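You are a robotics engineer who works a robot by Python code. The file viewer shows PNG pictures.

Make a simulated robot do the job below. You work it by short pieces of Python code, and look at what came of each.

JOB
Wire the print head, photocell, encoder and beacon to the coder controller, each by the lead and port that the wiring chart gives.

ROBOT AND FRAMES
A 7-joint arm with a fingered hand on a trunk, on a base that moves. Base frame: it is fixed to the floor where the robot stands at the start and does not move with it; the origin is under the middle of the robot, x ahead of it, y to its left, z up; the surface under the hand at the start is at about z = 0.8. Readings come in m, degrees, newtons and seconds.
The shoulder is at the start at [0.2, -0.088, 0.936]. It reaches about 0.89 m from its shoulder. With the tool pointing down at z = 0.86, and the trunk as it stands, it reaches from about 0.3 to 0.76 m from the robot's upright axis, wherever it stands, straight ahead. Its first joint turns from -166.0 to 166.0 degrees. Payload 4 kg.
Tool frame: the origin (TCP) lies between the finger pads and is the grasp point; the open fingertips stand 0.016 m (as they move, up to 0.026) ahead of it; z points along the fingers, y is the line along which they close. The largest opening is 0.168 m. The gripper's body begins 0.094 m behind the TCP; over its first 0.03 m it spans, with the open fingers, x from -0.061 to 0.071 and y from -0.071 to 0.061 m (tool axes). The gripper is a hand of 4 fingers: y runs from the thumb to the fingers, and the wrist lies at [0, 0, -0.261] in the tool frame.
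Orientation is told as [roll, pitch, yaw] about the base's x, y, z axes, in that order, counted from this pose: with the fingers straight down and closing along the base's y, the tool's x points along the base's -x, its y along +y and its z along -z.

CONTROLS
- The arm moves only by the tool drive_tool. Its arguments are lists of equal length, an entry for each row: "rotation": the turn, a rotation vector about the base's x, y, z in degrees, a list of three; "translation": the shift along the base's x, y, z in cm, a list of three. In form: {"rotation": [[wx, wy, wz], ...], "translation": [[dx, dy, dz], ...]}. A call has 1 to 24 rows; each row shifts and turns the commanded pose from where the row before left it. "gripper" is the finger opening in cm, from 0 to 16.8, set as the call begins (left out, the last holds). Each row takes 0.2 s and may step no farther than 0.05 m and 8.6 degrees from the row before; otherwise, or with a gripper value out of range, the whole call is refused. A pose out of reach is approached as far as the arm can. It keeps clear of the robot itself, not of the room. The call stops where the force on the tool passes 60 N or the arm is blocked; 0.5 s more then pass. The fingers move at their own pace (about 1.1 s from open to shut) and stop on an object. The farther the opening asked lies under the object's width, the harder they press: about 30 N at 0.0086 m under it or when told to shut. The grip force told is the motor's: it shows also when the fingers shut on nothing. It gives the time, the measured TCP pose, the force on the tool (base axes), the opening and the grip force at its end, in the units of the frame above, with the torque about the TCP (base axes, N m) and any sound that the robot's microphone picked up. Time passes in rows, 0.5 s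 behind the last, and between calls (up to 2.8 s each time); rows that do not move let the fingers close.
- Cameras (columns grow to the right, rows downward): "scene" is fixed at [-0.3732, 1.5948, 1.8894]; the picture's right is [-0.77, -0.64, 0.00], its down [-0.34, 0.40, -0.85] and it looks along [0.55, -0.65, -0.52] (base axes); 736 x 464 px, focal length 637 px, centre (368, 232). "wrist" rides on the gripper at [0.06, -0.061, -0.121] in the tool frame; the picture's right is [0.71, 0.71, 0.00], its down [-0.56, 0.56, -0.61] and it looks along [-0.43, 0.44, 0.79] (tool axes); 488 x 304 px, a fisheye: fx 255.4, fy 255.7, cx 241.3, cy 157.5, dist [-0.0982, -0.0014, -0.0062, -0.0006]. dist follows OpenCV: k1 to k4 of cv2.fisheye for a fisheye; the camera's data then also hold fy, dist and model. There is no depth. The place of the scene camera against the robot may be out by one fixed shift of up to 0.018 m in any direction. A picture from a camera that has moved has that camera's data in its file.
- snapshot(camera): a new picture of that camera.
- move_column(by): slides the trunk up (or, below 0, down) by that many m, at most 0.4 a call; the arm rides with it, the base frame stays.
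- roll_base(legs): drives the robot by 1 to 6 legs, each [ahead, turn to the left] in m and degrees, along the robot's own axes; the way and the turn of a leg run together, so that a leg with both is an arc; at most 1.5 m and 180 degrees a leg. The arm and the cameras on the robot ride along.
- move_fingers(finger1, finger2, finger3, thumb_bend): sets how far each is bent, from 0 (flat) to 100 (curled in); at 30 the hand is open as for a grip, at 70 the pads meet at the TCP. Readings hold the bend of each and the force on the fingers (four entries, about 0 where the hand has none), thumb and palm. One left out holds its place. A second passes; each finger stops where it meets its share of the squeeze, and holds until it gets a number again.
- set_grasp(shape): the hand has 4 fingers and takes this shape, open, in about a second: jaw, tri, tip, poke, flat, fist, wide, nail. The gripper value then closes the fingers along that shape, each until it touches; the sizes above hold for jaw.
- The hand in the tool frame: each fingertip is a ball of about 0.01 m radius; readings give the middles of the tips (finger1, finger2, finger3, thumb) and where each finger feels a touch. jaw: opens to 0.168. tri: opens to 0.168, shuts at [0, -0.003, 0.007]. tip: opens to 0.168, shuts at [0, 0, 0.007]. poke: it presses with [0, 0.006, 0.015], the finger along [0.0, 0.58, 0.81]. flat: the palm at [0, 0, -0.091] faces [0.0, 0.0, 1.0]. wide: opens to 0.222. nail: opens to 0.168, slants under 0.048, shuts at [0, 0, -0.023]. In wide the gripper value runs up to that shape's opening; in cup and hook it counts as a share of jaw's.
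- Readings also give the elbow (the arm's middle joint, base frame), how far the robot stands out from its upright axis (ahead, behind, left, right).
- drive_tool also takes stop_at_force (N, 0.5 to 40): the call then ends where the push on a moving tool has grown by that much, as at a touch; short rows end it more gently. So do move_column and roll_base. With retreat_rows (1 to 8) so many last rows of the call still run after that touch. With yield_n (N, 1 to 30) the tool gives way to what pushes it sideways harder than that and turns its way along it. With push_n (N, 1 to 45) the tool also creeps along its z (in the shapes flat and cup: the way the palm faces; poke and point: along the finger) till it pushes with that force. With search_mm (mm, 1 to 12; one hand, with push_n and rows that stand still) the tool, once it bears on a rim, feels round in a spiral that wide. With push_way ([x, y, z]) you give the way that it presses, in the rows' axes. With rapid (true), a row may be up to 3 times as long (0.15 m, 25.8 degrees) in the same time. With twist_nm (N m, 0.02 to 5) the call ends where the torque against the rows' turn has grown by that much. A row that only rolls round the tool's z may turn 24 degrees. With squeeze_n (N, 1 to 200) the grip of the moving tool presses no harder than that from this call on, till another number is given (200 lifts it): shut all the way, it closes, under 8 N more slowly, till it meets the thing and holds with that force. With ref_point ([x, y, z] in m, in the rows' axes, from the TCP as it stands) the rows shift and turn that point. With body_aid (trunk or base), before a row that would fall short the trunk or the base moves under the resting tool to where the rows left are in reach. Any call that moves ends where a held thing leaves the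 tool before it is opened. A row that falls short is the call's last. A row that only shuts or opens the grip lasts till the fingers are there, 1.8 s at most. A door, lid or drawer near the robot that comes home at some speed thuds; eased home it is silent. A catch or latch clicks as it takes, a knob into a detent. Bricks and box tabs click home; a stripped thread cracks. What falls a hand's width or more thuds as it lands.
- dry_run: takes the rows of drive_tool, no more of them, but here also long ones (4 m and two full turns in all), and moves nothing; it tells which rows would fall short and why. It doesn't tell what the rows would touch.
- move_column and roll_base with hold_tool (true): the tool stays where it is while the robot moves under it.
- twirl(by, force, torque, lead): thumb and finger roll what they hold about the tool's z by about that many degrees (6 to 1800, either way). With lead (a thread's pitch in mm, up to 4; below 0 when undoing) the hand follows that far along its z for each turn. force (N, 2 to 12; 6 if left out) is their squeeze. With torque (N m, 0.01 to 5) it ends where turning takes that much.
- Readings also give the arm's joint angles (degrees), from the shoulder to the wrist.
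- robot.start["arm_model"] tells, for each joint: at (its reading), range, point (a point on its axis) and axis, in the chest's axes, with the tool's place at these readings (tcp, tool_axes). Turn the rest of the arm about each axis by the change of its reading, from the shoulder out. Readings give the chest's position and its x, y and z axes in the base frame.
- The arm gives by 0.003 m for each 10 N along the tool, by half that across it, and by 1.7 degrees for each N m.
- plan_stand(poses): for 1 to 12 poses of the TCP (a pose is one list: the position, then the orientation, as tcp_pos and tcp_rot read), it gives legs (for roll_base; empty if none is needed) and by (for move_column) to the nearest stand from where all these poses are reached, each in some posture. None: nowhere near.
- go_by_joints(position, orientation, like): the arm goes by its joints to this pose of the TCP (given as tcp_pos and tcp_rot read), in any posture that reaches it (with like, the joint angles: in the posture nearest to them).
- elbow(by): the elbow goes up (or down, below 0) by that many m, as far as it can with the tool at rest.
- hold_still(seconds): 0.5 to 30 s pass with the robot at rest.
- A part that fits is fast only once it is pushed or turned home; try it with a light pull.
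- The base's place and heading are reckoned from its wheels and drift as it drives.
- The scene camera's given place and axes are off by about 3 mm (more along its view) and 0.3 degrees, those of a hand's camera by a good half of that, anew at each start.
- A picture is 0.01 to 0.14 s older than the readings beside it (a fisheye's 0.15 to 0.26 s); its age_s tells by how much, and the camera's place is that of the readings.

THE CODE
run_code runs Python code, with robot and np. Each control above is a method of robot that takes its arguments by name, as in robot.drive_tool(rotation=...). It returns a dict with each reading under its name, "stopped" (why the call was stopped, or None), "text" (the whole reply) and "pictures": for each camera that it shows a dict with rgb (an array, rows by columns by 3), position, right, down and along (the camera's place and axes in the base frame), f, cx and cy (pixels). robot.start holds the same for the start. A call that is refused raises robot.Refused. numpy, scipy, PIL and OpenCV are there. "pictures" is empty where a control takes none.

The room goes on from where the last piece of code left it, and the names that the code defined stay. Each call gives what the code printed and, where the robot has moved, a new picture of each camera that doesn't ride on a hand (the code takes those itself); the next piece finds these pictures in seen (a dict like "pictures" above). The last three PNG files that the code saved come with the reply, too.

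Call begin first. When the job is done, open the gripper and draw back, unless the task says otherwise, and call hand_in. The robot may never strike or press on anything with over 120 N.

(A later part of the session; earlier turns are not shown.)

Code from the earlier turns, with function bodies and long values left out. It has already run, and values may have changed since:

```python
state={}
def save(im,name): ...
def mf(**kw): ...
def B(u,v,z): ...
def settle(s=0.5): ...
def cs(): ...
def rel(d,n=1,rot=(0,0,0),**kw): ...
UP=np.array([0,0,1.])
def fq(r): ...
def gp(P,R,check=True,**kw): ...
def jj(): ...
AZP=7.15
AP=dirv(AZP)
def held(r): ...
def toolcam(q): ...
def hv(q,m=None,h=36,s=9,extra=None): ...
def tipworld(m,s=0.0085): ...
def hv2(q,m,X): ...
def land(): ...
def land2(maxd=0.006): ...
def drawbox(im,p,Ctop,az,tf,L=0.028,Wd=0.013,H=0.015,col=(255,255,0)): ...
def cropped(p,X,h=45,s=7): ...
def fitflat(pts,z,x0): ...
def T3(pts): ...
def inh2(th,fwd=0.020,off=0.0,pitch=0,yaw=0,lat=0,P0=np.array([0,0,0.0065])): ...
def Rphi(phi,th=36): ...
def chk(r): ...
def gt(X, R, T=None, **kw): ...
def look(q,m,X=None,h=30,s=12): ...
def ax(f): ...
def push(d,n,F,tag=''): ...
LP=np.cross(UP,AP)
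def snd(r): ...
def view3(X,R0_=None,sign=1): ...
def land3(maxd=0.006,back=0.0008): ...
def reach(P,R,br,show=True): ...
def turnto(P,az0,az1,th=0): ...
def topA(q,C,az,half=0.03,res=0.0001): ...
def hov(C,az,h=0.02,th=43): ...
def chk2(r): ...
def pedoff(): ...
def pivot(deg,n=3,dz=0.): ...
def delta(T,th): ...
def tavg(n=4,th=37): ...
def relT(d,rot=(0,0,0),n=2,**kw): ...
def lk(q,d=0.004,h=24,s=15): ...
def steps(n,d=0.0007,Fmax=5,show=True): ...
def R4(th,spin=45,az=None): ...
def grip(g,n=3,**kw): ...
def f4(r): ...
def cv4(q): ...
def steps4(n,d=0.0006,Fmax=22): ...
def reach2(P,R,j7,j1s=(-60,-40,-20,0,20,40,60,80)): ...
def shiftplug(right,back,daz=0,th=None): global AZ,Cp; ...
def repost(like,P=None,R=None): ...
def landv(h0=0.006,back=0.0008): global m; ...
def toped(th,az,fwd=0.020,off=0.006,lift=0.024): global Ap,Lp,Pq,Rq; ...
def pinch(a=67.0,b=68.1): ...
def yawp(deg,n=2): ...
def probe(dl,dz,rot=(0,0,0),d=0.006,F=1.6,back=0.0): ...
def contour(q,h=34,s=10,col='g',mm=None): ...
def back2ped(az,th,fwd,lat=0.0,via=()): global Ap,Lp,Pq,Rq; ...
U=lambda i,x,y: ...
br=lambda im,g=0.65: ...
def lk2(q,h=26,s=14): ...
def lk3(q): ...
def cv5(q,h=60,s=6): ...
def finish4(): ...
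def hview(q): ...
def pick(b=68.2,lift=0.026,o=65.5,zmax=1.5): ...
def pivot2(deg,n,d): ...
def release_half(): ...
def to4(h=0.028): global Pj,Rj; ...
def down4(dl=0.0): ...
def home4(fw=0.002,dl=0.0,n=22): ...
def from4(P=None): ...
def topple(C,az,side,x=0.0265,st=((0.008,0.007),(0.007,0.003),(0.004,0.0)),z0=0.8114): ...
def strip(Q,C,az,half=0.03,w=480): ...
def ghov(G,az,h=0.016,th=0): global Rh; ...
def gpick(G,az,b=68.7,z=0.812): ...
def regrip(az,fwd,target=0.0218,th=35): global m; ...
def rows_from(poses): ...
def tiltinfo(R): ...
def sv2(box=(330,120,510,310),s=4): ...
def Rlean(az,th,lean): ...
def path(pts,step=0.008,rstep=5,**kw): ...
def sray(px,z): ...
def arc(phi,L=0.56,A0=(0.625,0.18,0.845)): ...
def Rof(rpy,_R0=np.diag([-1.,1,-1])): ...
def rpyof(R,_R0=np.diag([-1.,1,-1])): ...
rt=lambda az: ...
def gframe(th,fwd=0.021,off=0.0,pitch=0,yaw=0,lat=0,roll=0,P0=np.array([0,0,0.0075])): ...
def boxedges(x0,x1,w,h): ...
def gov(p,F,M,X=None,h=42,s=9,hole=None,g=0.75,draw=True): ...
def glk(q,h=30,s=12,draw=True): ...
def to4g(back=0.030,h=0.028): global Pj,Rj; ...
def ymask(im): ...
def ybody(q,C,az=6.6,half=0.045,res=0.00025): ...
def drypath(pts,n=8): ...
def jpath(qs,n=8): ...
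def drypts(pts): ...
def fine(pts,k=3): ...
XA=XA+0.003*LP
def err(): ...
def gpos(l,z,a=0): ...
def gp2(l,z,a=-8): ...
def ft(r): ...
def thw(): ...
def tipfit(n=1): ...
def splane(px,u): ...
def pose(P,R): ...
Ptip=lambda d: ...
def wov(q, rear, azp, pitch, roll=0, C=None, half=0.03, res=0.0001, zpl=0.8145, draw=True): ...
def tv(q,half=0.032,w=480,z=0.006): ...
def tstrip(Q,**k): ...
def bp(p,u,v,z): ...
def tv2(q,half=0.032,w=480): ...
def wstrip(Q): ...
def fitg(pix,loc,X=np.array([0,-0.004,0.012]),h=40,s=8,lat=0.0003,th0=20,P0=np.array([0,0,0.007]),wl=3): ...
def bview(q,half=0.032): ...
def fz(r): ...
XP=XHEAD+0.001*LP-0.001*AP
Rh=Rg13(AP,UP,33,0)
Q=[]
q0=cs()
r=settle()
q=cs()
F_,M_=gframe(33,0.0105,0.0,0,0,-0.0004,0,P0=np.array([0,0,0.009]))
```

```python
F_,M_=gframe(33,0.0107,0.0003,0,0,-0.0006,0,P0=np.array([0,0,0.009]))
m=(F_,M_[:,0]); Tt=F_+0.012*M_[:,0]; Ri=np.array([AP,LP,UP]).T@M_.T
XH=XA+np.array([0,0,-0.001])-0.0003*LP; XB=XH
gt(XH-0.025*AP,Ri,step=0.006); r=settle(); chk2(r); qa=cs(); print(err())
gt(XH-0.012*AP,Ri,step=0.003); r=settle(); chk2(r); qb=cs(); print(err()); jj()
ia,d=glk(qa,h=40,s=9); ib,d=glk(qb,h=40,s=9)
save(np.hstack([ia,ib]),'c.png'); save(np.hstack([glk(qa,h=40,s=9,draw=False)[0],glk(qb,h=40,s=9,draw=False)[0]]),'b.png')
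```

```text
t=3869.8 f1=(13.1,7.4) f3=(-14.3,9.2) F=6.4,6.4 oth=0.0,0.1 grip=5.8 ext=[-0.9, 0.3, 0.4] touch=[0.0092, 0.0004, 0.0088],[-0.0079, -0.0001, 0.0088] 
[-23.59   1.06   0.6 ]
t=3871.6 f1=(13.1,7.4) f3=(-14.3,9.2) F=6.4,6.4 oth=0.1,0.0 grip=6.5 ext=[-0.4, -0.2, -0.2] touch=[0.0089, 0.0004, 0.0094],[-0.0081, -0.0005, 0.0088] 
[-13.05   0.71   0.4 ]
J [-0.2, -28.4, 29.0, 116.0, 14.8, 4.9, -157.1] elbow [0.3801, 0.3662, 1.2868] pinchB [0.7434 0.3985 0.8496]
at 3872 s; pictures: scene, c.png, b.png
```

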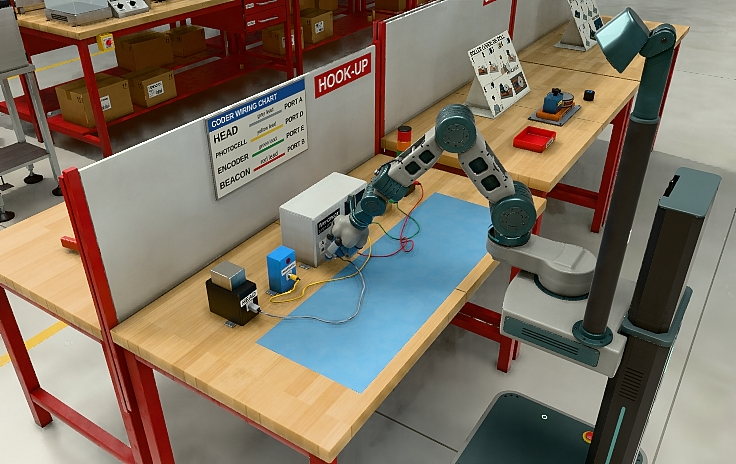

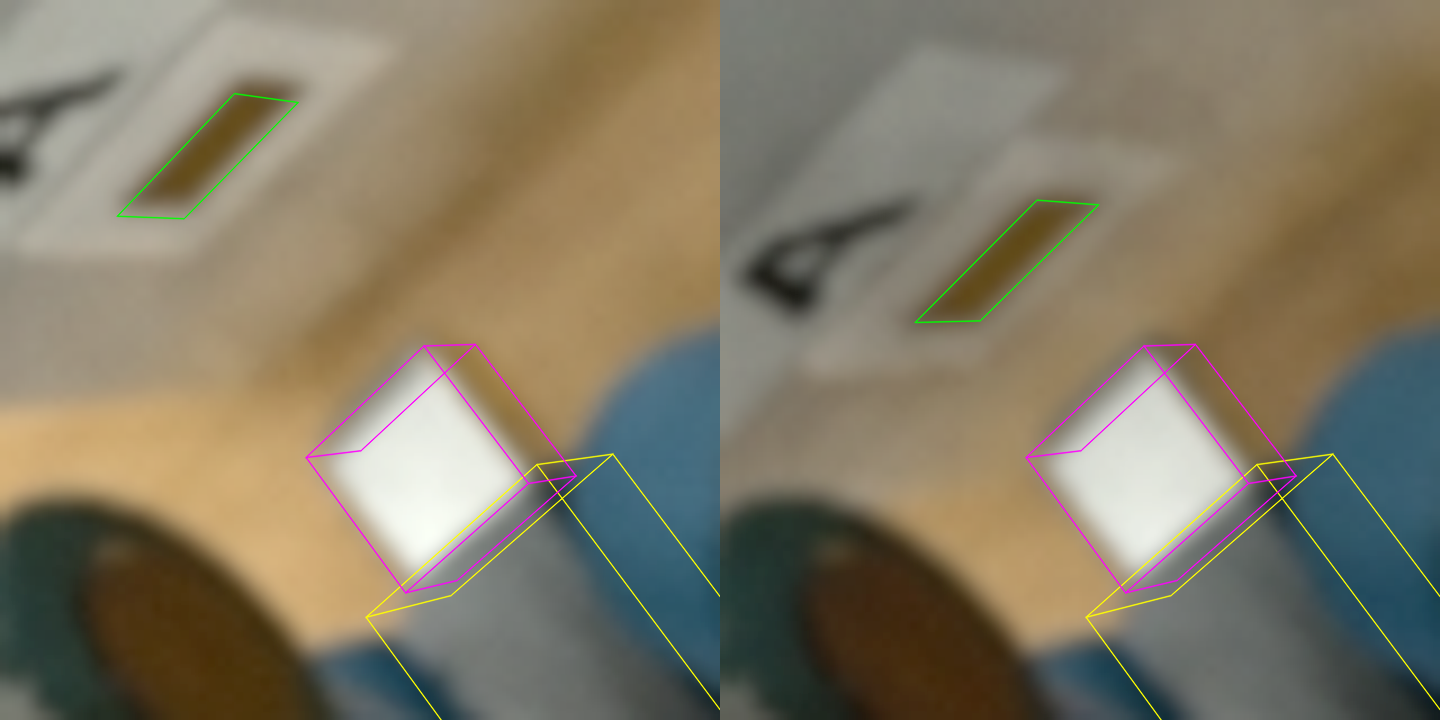

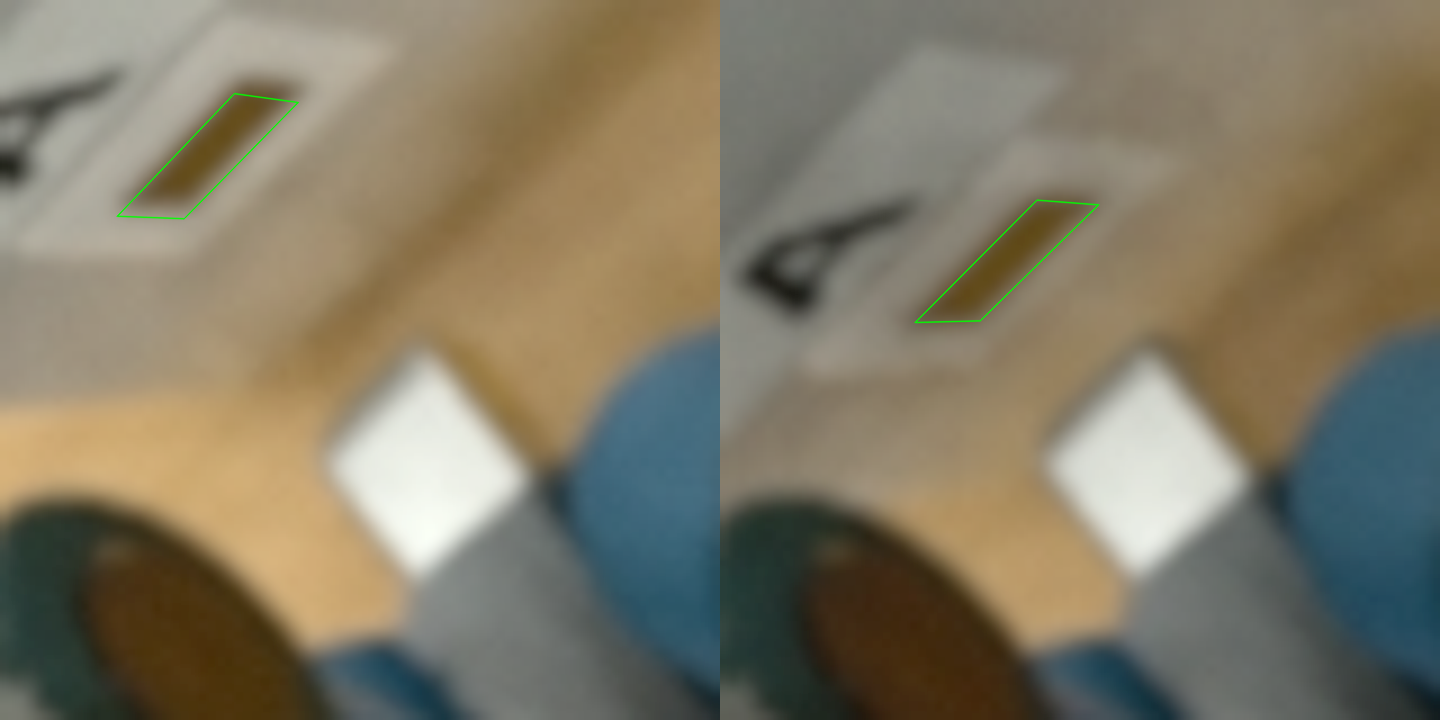

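```python
r=rel(0.005*AP,n=4); r=settle(); qa=cs(); print(err())
r=rel(0.004*AP,n=4,stop_at_force=1.5); r=settle(); qb=cs(); print(err(),ax(r['mean force']))
save(np.vstack([np.hstack([glk(qa)[0],glk(qb)[0]]),np.hstack([glk(qa,draw=False)[0],glk(qb,draw=False)[0]])]),'c.png')
```

```text
[-8.24  1.31  0.6 ]
[-3.23  0.28 -0.4 ] [ 0.12  0.46 -0.23]
at 3875 s; pictures: scene, c.png
```

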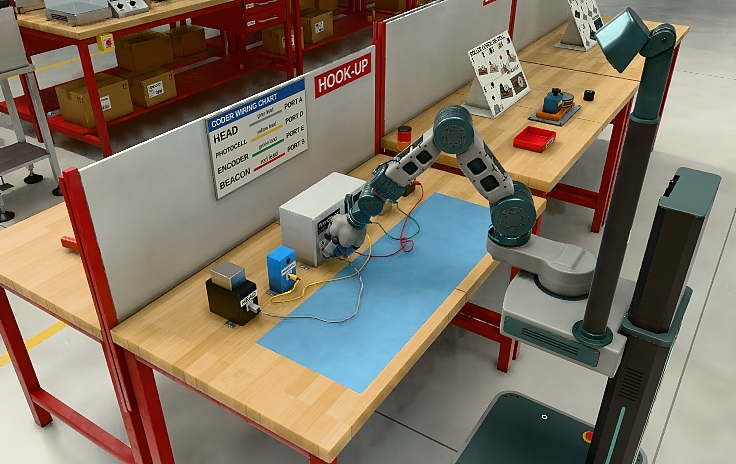

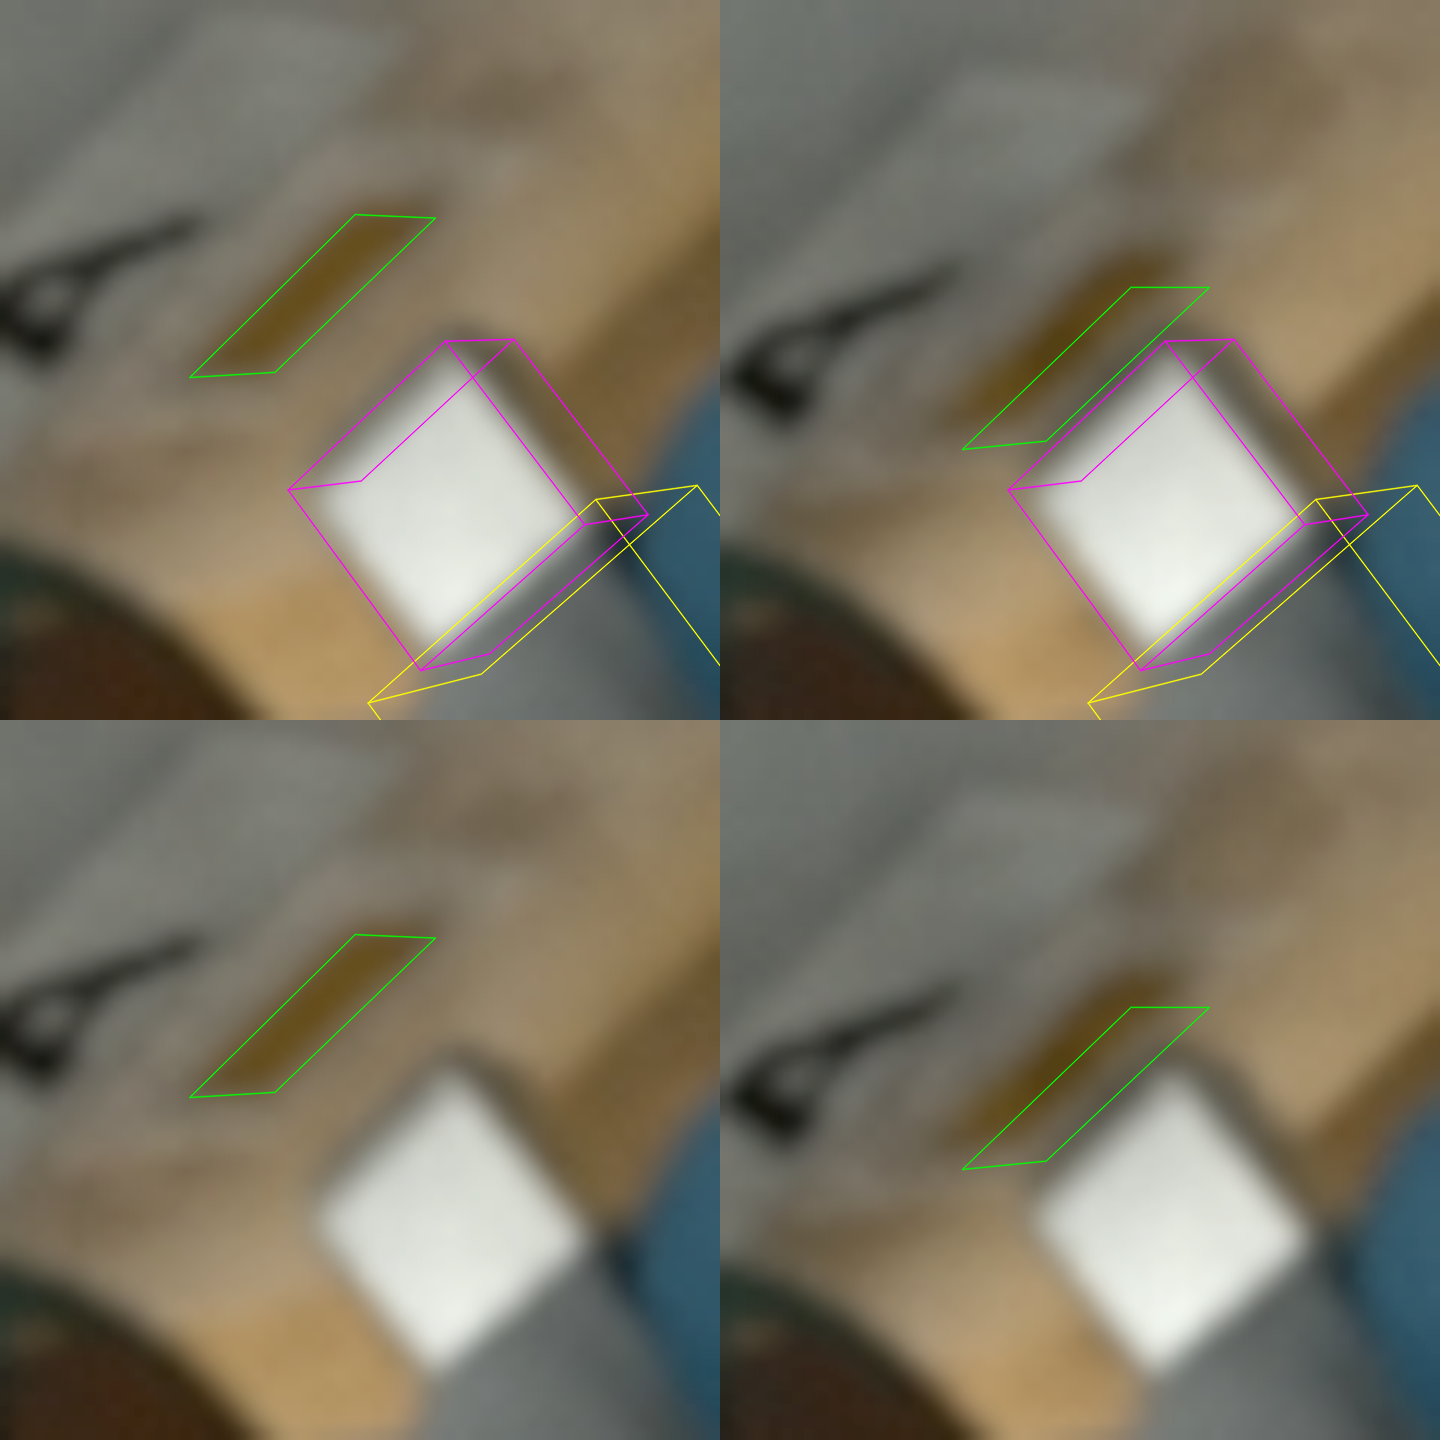

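```python
def ins(n,d=0.0006,Fmax=2.0,dv=np.zeros(3)):
    global QI
    QI=[]
    for i in range(n):
        r=rel(d*AP+dv,n=1); s_=[s for s in snd(r) if not s.startswith('joints allow')]; r=settle(); s_+=[s for s in snd(r) if not s.startswith('joints allow')]
        F=ax(r['mean force']); t=r.get('touch') or [None]*4
        print(i,err(),F,r['finger forces'][0],r['finger forces'][2],r['finger forces'][4],[None if x is None else np.round(np.array(x)*1000,1).tolist() for x in (t[0],t[2])],s_); QI.append(cs())
        if np.linalg.norm(F)>Fmax or min(r['finger forces'][0],r['finger forces'][2])<3: break
    ims=[glk(x,h=30,s=8)[0] for x in QI[-3:]]; ims2=[glk(x,h=30,s=8,draw=False)[0] for x in QI[-3:]]
    save(np.vstack([np.hstack(ims),np.hstack(ims2)]),'c.png'); return r
r=rel(0.002*AP,n=3,stop_at_force=1.5)
r=ins(12,Fmax=2.0)
```

```text
0 [-0.09  0.39 -2.7 ] [-0.35  0.06 -0.19] 6.4 6.4 0.0 [[9.0, -0.3, 9.5], [-8.2, -0.3, 8.9]] []
1 [-0.31  1.02 -0.6 ] [ 0.31  0.05 -0.14] 6.5 6.4 0.1 [[8.8, -0.4, 8.9], [-7.9, 0.0, 8.6]] []
2 [-0.32  0.92 -0.6 ] [-0.1  -0.4  -0.55] 6.4 6.5 0.0 [[9.2, 0.1, 9.0], [-8.4, 0.3, 9.7]] []
3 [1.79 0.86 0.2 ] [-0.44 -0.25  0.21] 6.6 6.5 0.0 [[9.0, 0.0, 10.0], [-7.8, 0.1, 9.1]] []
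4 [1.79 0.86 0.2 ] [-0.63 -0.6   0.37] 6.6 6.5 0.0 [[9.1, -0.2, 8.8], [-7.8, 0.2, 9.8]] []
5 [2.41 0.18 1.6 ] [-2.41 -0.02  0.27] 6.8 6.6 0.0 [[9.0, -0.4, 9.5], [-8.1, -0.1, 8.9]] []
at 3882 s; pictures: scene, c.png
```

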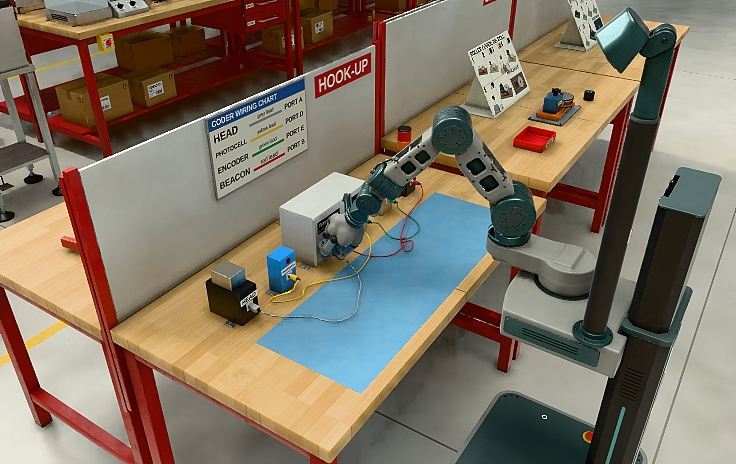

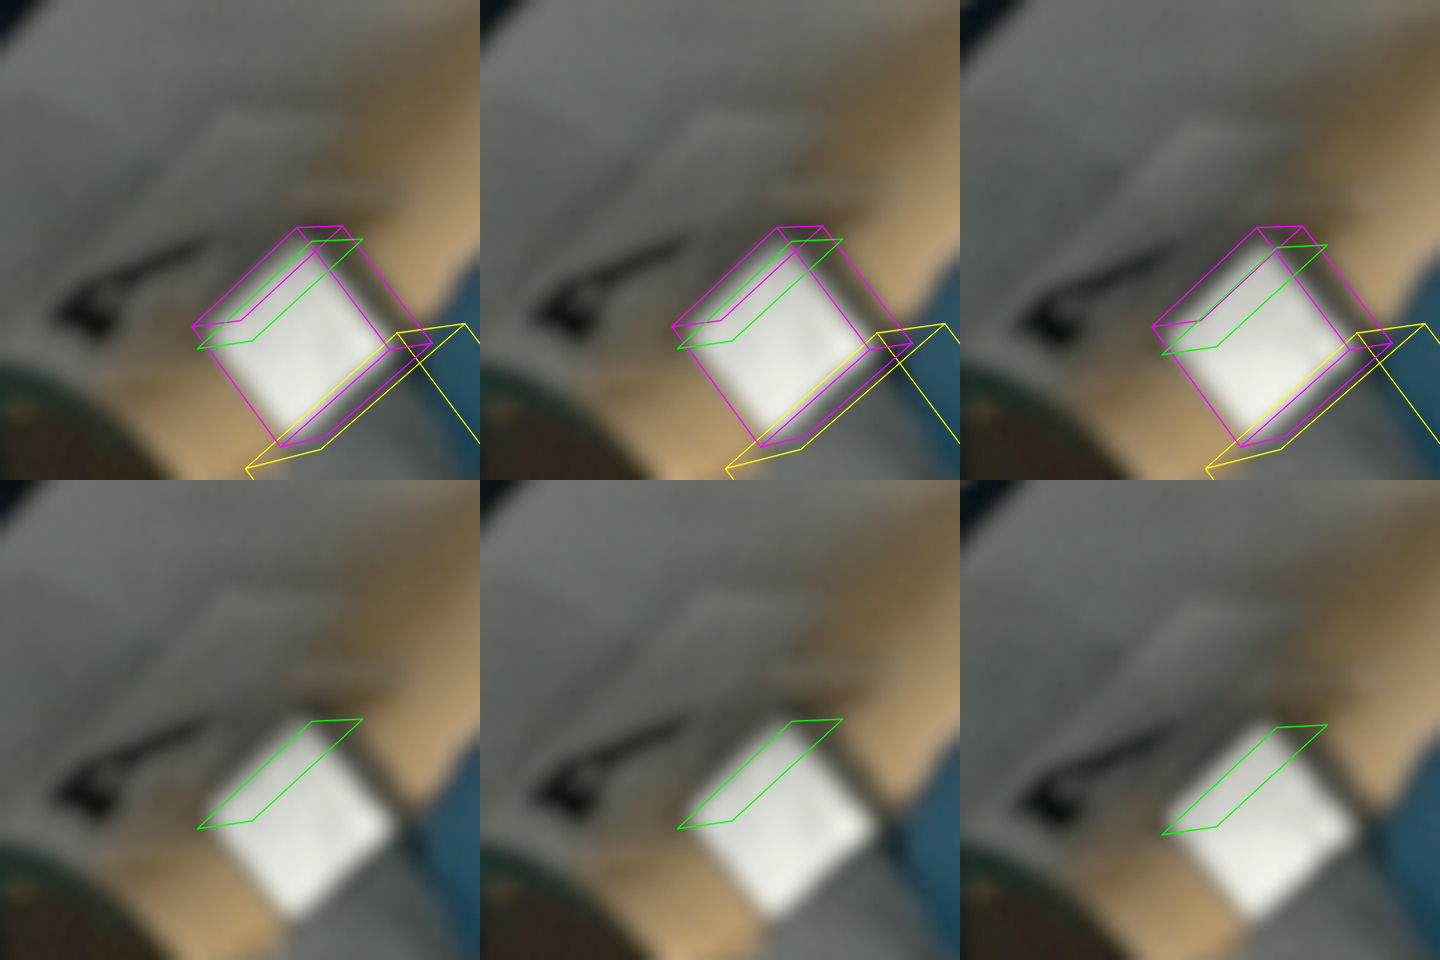

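```python
qc1=QI[-1]
r=rel(-0.005*AP,n=4); r=settle(); print(err(),ax(r['mean force']))
r=rel(0.013*LP,n=5); r=settle(); print(err(),ax(r['mean force']))
r=ins(12,Fmax=1.5); qs1=QI[-1]
save(glk(qs1,h=40,s=12,draw=False)[0],'b.png')
```

```text
[-1.52  0.37 -0.35] [-0.02 -0.08  0.01]
[-2.3  13.37 -0.45] [ 0.18  0.56 -0.07]
0 [-1.25 13.74  0.85] [-0.3  -0.07  0.07] 6.5 6.5 0.1 [[10.1, -0.3, 9.1], [-7.5, 0.1, 8.5]] []
1 [-0.54 12.94  0.75] [-0.02 -0.19 -0.27] 6.5 6.5 0.0 [[9.0, -0.1, 8.4], [-7.1, -0.3, 9.3]] []
2 [-2.09 13.44  0.95] [-1.71 -0.74 -0.26] 6.7 6.4 0.1 [[9.1, 0.2, 9.1], [-8.1, 0.0, 8.8]] []
at 3889 s; pictures: scene, c.png, b.png
```

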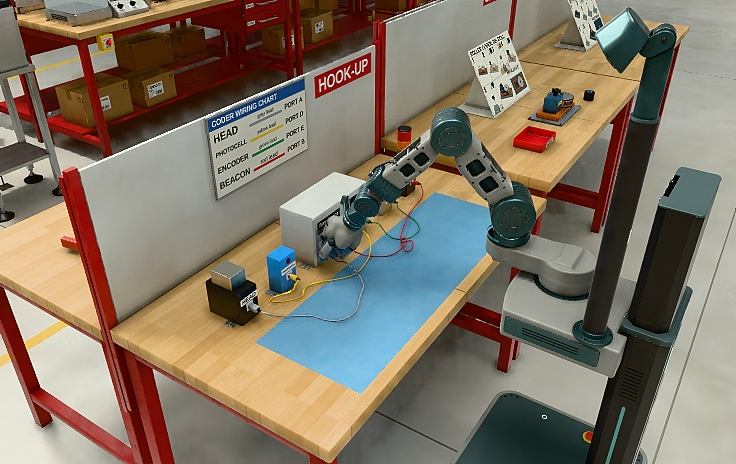

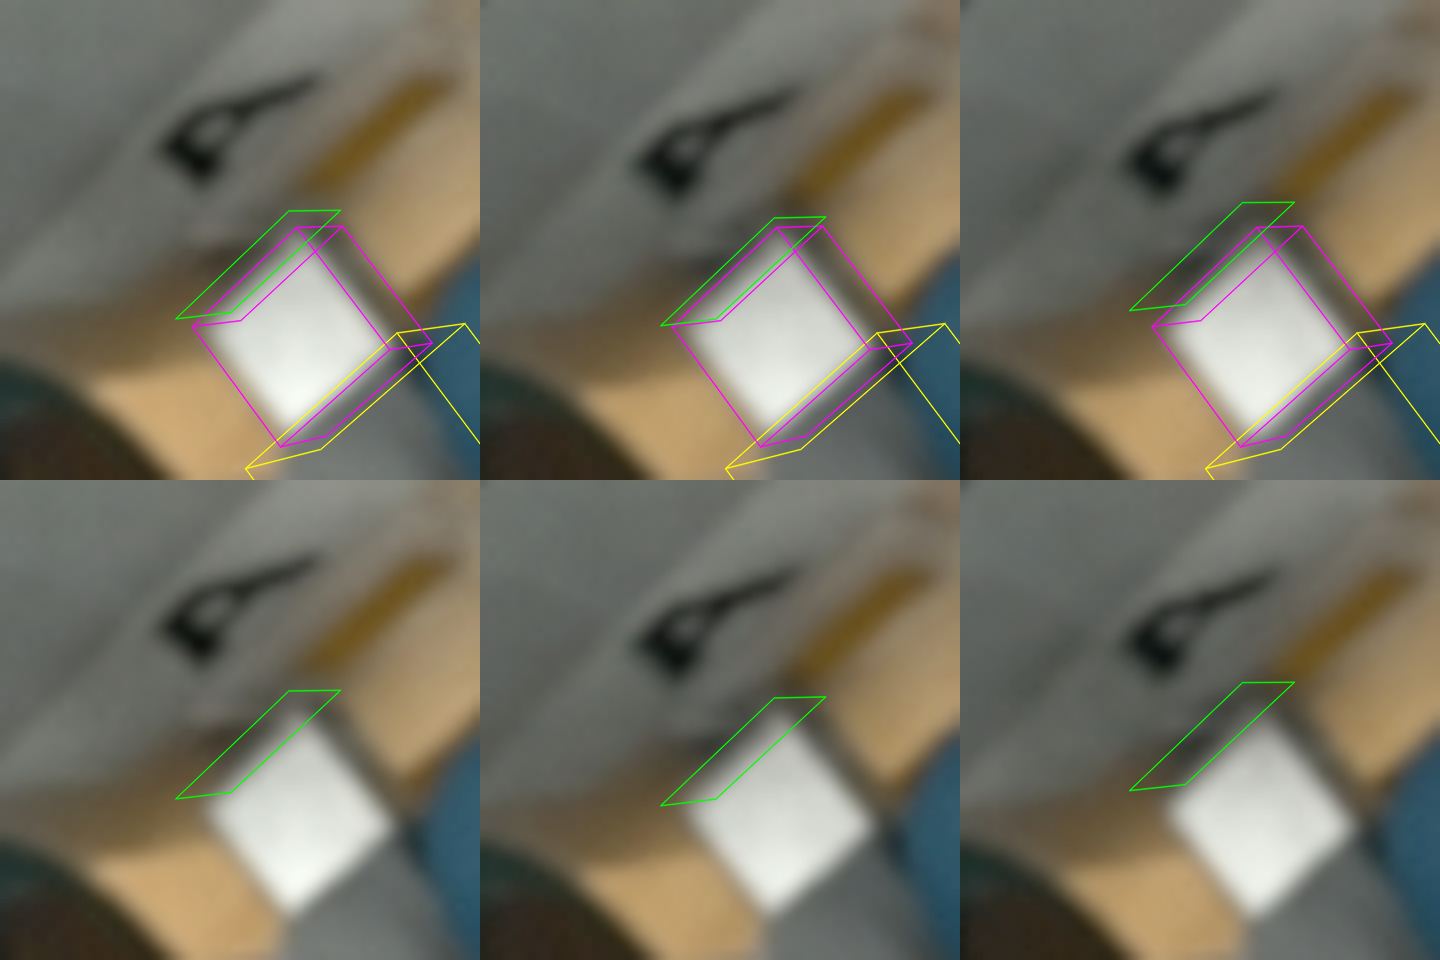

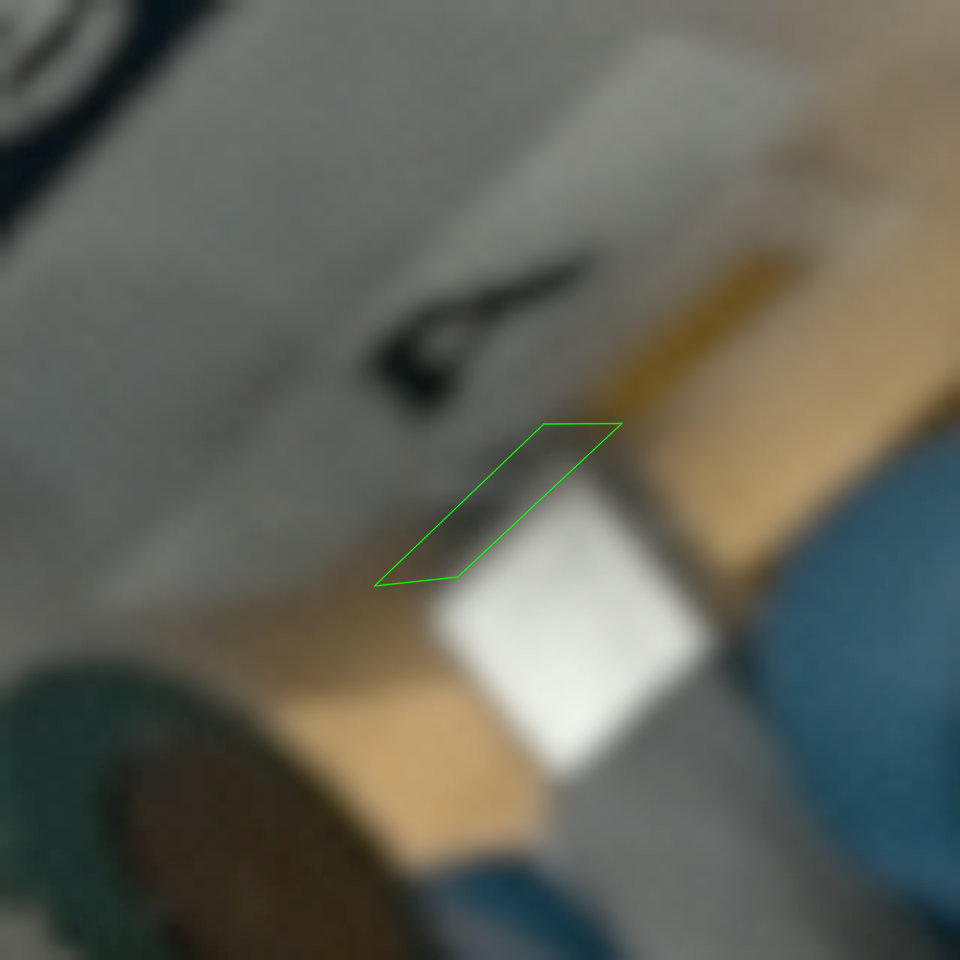

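```python
ims=[]
for dr,du in ((13.4,0),(14.4,2.0)):
    C_=Tt+0.0005*M_[:,0]-dr/1000*M_[:,1]+du/1000*M_[:,2]
    ims.append(gov(toolcam(qs1),F_,M_,X=Tt-0.008*M_[:,1],h=28,s=14,hole=(C_,M_[:,1],M_[:,2]),g=0.6))
save(np.hstack(ims),'c.png')
r=rel(-0.004*AP,n=3); r=settle(); print(err())
```

```text
[-5.23 13.33 -0.25]
at 3890 s; pictures: scene, c.png
```

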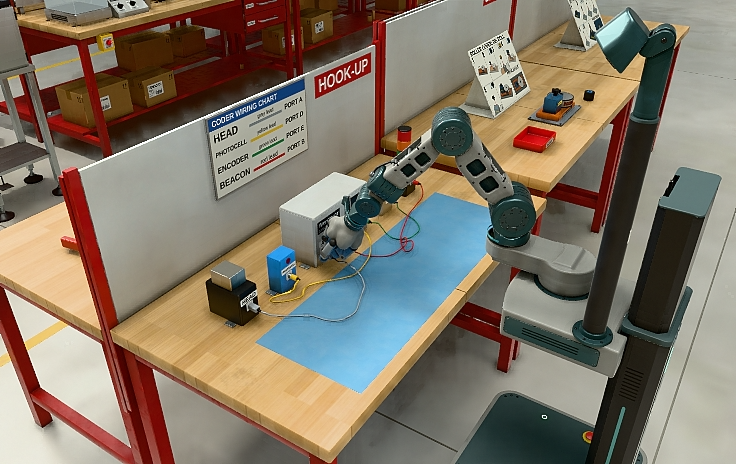

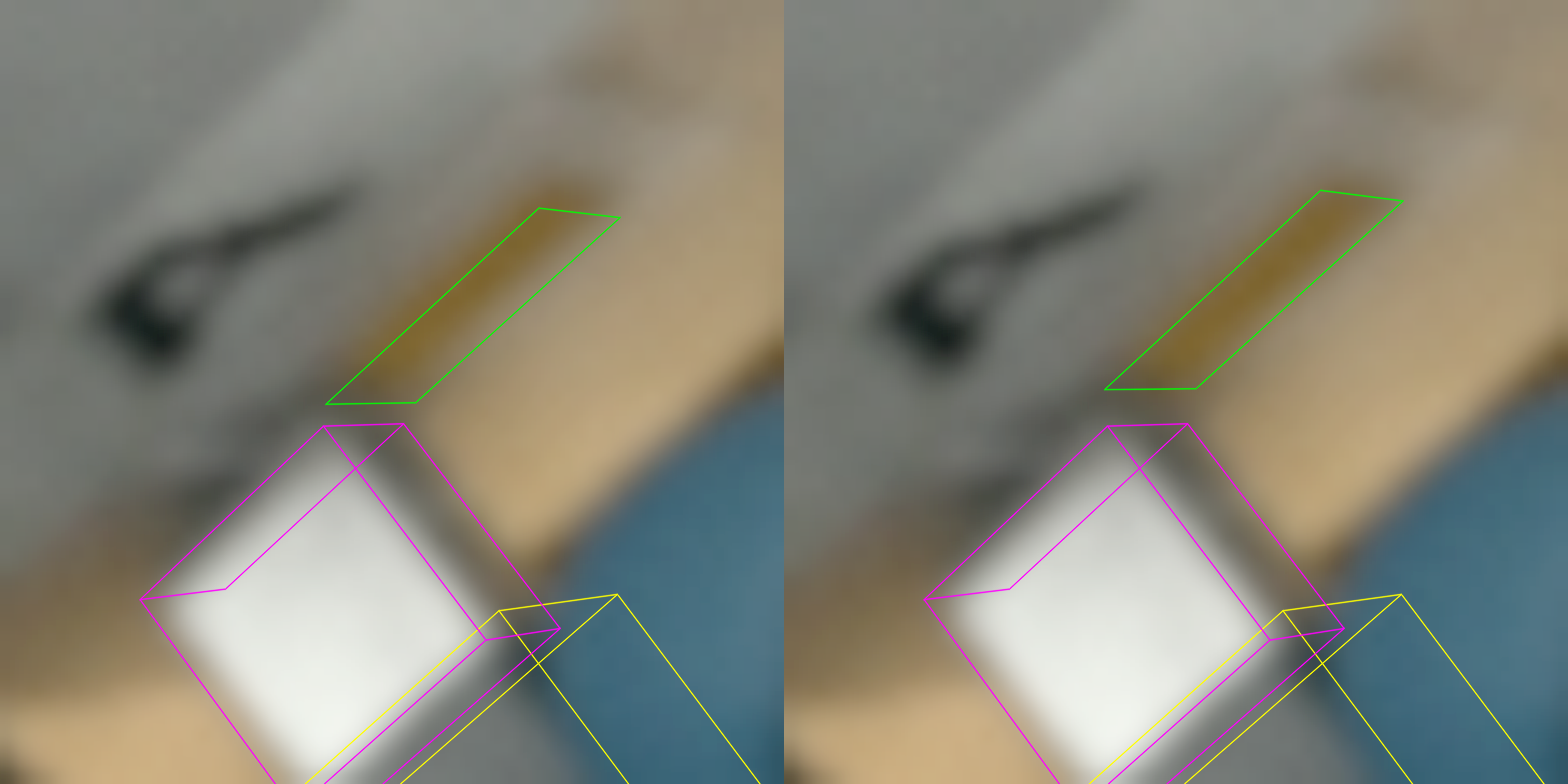

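```python
r=settle(); print(err(), r['finger forces'])
e=err()
tgt=np.array([-5.0,-0.7,2.2])
d=(tgt-np.array(e))/1000
r=rel(d[0]*AP+d[1]*LP+np.array([0,0,d[2]]),n=6); r=settle(); print(err(), r['finger forces'], ax(r['mean force']))
q=cs(); a,dd=glk(q,h=30,s=10); b,_=glk(q,h=30,s=10,draw=False)
save(np.hstack([a,b]),'c.png'); print(dd)
```

```text
[-5.24 13.23 -0.25] [6.5, 0.0, 6.4, 0.0, 0.0, 0.0]
[-3.49 -0.9   0.65] [6.5, 0.1, 6.6, 0.0, 0.1, 0.0] [ 0.2   0.08 -0.1 ]
0.0034877975142673647
at 3893 s; pictures: scene, c.png
```

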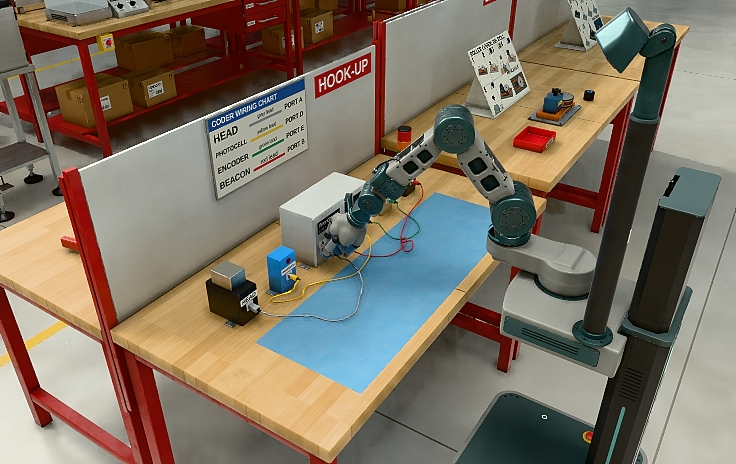

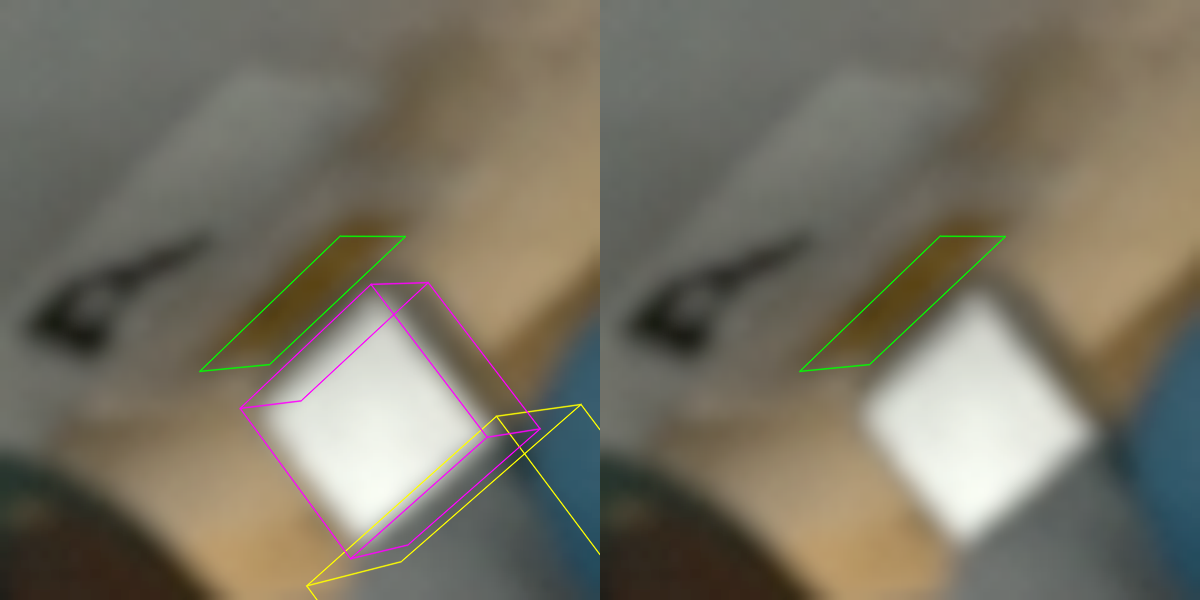

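```python
r=rel([0,0,0.0013],n=2); r=settle(); print(err(), r['finger forces'], ax(r['mean force']))
q=cs(); a,dd=glk(q,h=30,s=10); b,_=glk(q,h=30,s=10,draw=False)
save(np.hstack([a,b]),'c.png'); print(dd)
```

```text
[-4.13 -0.41  4.15] [6.5, 0.0, 6.5, 0.0, 0.0, 0.0] [ 0.1  -0.06 -0.1 ]
0.004132567141436485
at 3894 s; pictures: scene, c.png
```

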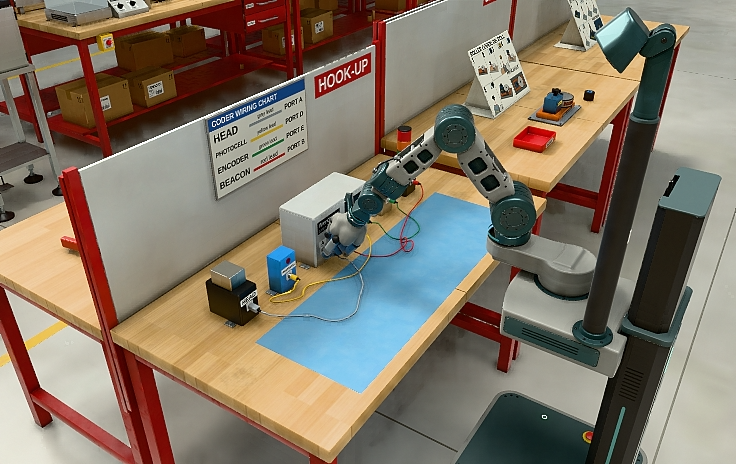

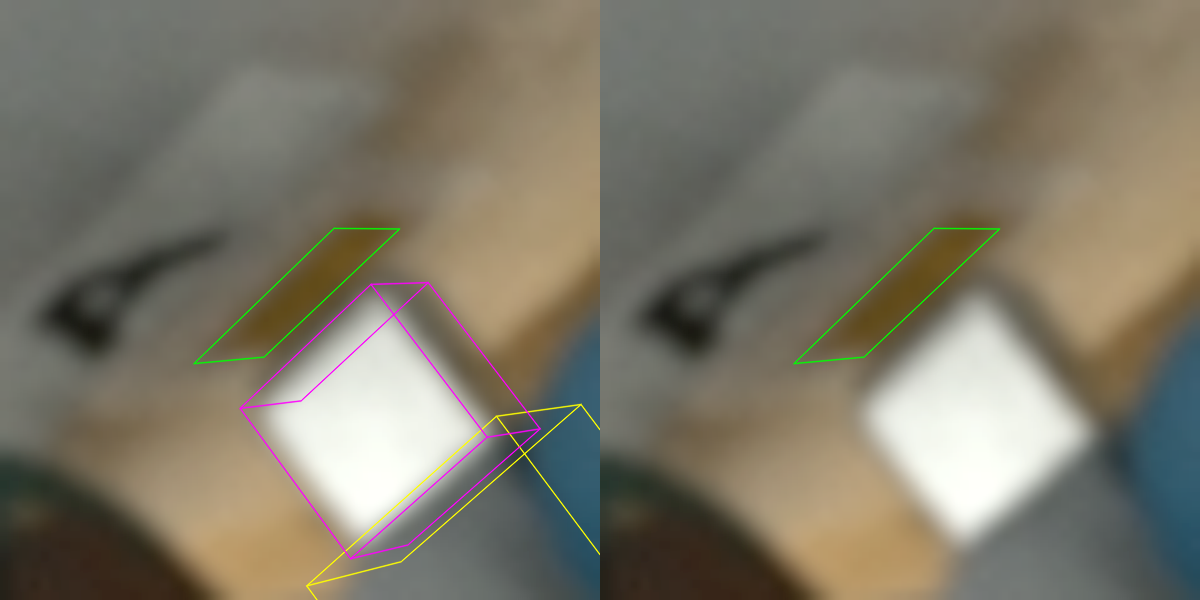

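```python
r=rel(np.array([0,0,-0.0015])-0.0004*LP,n=2); r=settle(); print(err())
r=ins(12,d=0.0006,Fmax=2.0)
```

```text
[-5.77 -1.42  0.95]
0 [-3.22 -1.13  1.55] [-0.07 -0.04 -0.55] 6.5 6.4 0.1 [[8.5, 0.5, 9.6], [-7.2, 0.0, 9.6]] []
1 [-3.22 -1.13  1.55] [ 0.21 -0.28 -0.35] 6.4 6.5 0.1 [[9.1, 0.4, 8.8], [-8.5, -0.6, 8.6]] []
2 [-1.55  0.87  1.75] [-0.19 -0.01 -0.41] 6.5 6.4 0.1 [[8.9, -0.3, 9.4], [-8.3, -0.1, 9.2]] []
3 [-1.55  0.87  1.75] [ 0.21  0.12 -0.19] 6.4 6.6 0.1 [[8.8, 0.0, 8.5], [-8.5, -0.6, 9.0]] []
4 [-1.55  0.87  1.75] [-0.08  0.24 -0.37] 6.5 6.5 0.0 [[9.0, -0.1, 8.7], [-8.3, 0.3, 8.2]] []
5 [-0.19 -1.11  1.65] [ 0.33  0.02 -0.12] 6.6 6.5 0.0 [[8.9, 0.2, 9.1], [-8.4, -0.1, 9.4]] []
6 [ 0.46 -0.79  2.55] [ 0.19 -0.17 -0.31] 6.5 6.5 0.0 [[9.6, 0.0, 9.5], [-7.8, -0.1, 8.6]] []
7 [ 0.46 -0.79  2.55] [-0.06 -0.27 -0.26] 6.4 6.5 0.0 [[8.8, 0.0, 8.6], [-8.3, -0.3, 8.5]] []
8 [ 1.35 -0.09  1.45] [-0.8   0.5  -0.68] 6.0 6.7 0.1 [[9.4, 0.1, 9.2], [-8.1, 0.0, 8.8]] []
9 [ 1.34 -0.19  1.45] [-0.81  0.75 -0.26] 6.1 6.8 0.0 [[8.8, -0.2, 8.5], [-8.3, -0.5, 9.2]] []
10 [ 2.27 -0.81  1.55] [-2.34  1.22 -0.21] 6.0 7.1 0.0 [[8.7, -0.1, 8.0], [-6.8, -0.3, 9.0]] []
at 3906 s; pictures: scene, c.png
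```

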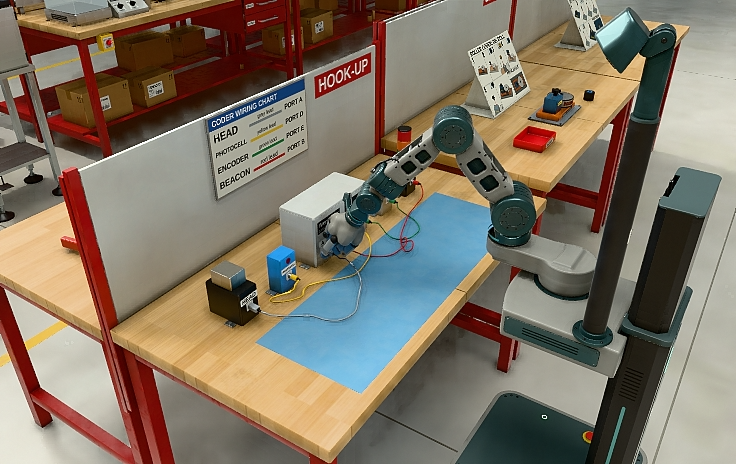

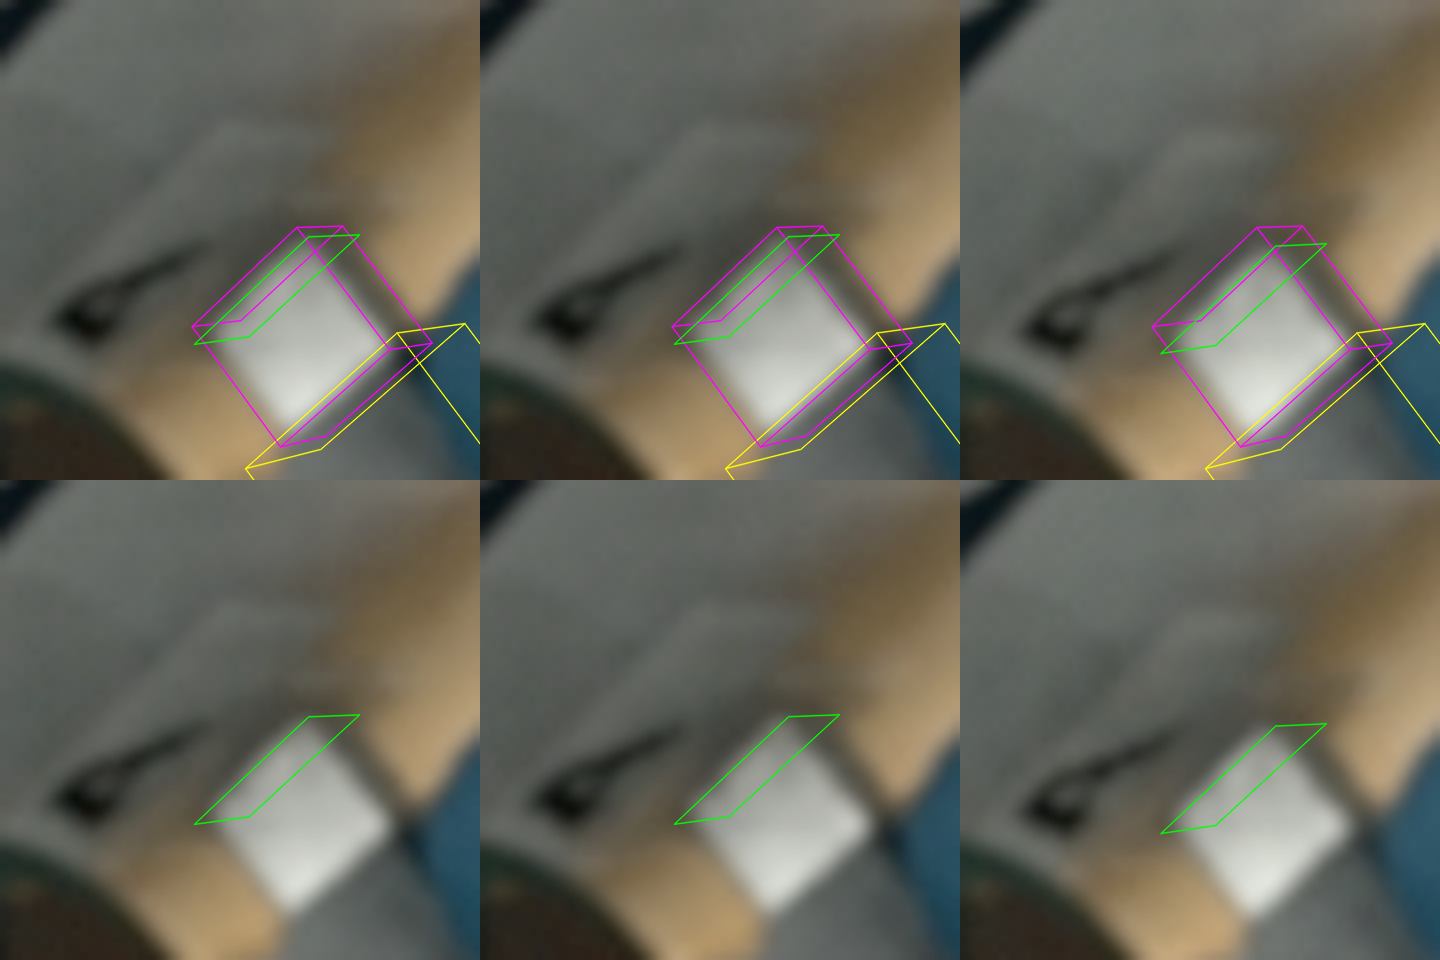

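```python
def st(d):
    r=rel(np.array(d[0]*AP+d[1]*LP+np.array([0,0,d[2]]))/1000,n=1); s_=[s for s in snd(r) if not s.startswith('joints allow')]; r=settle(0.8); s_+=[s for s in snd(r) if not s.startswith('joints allow')]
    F=ax(r['mean force']); t=r.get('touch') or [None]*4
    print(d,err(),F,r['finger forces'][0],r['finger forces'][2],r['finger forces'][4],[None if x is None else np.round(np.array(x)*1000,1).tolist() for x in (t[0],t[2])],s_)
    return F,r
F,r=st((0,0.5,0))
if F[1]>0.5: F,r=st((0,0.5,0))
q=cs(); a,dd=glk(q,h=30,s=10); b,_=glk(q,h=30,s=10,draw=False)
save(np.hstack([a,b]),'c.png'); print(dd)
```

```text
(0, 0.5, 0) [ 1.19 -0.58  2.45] [-1.09  0.45 -0.76] 6.2 6.6 0.1 [[9.2, 0.5, 8.1], [-8.3, -0.2, 9.0]] []
-0.0011884521561134293
at 3908 s; pictures: scene, c.png
```

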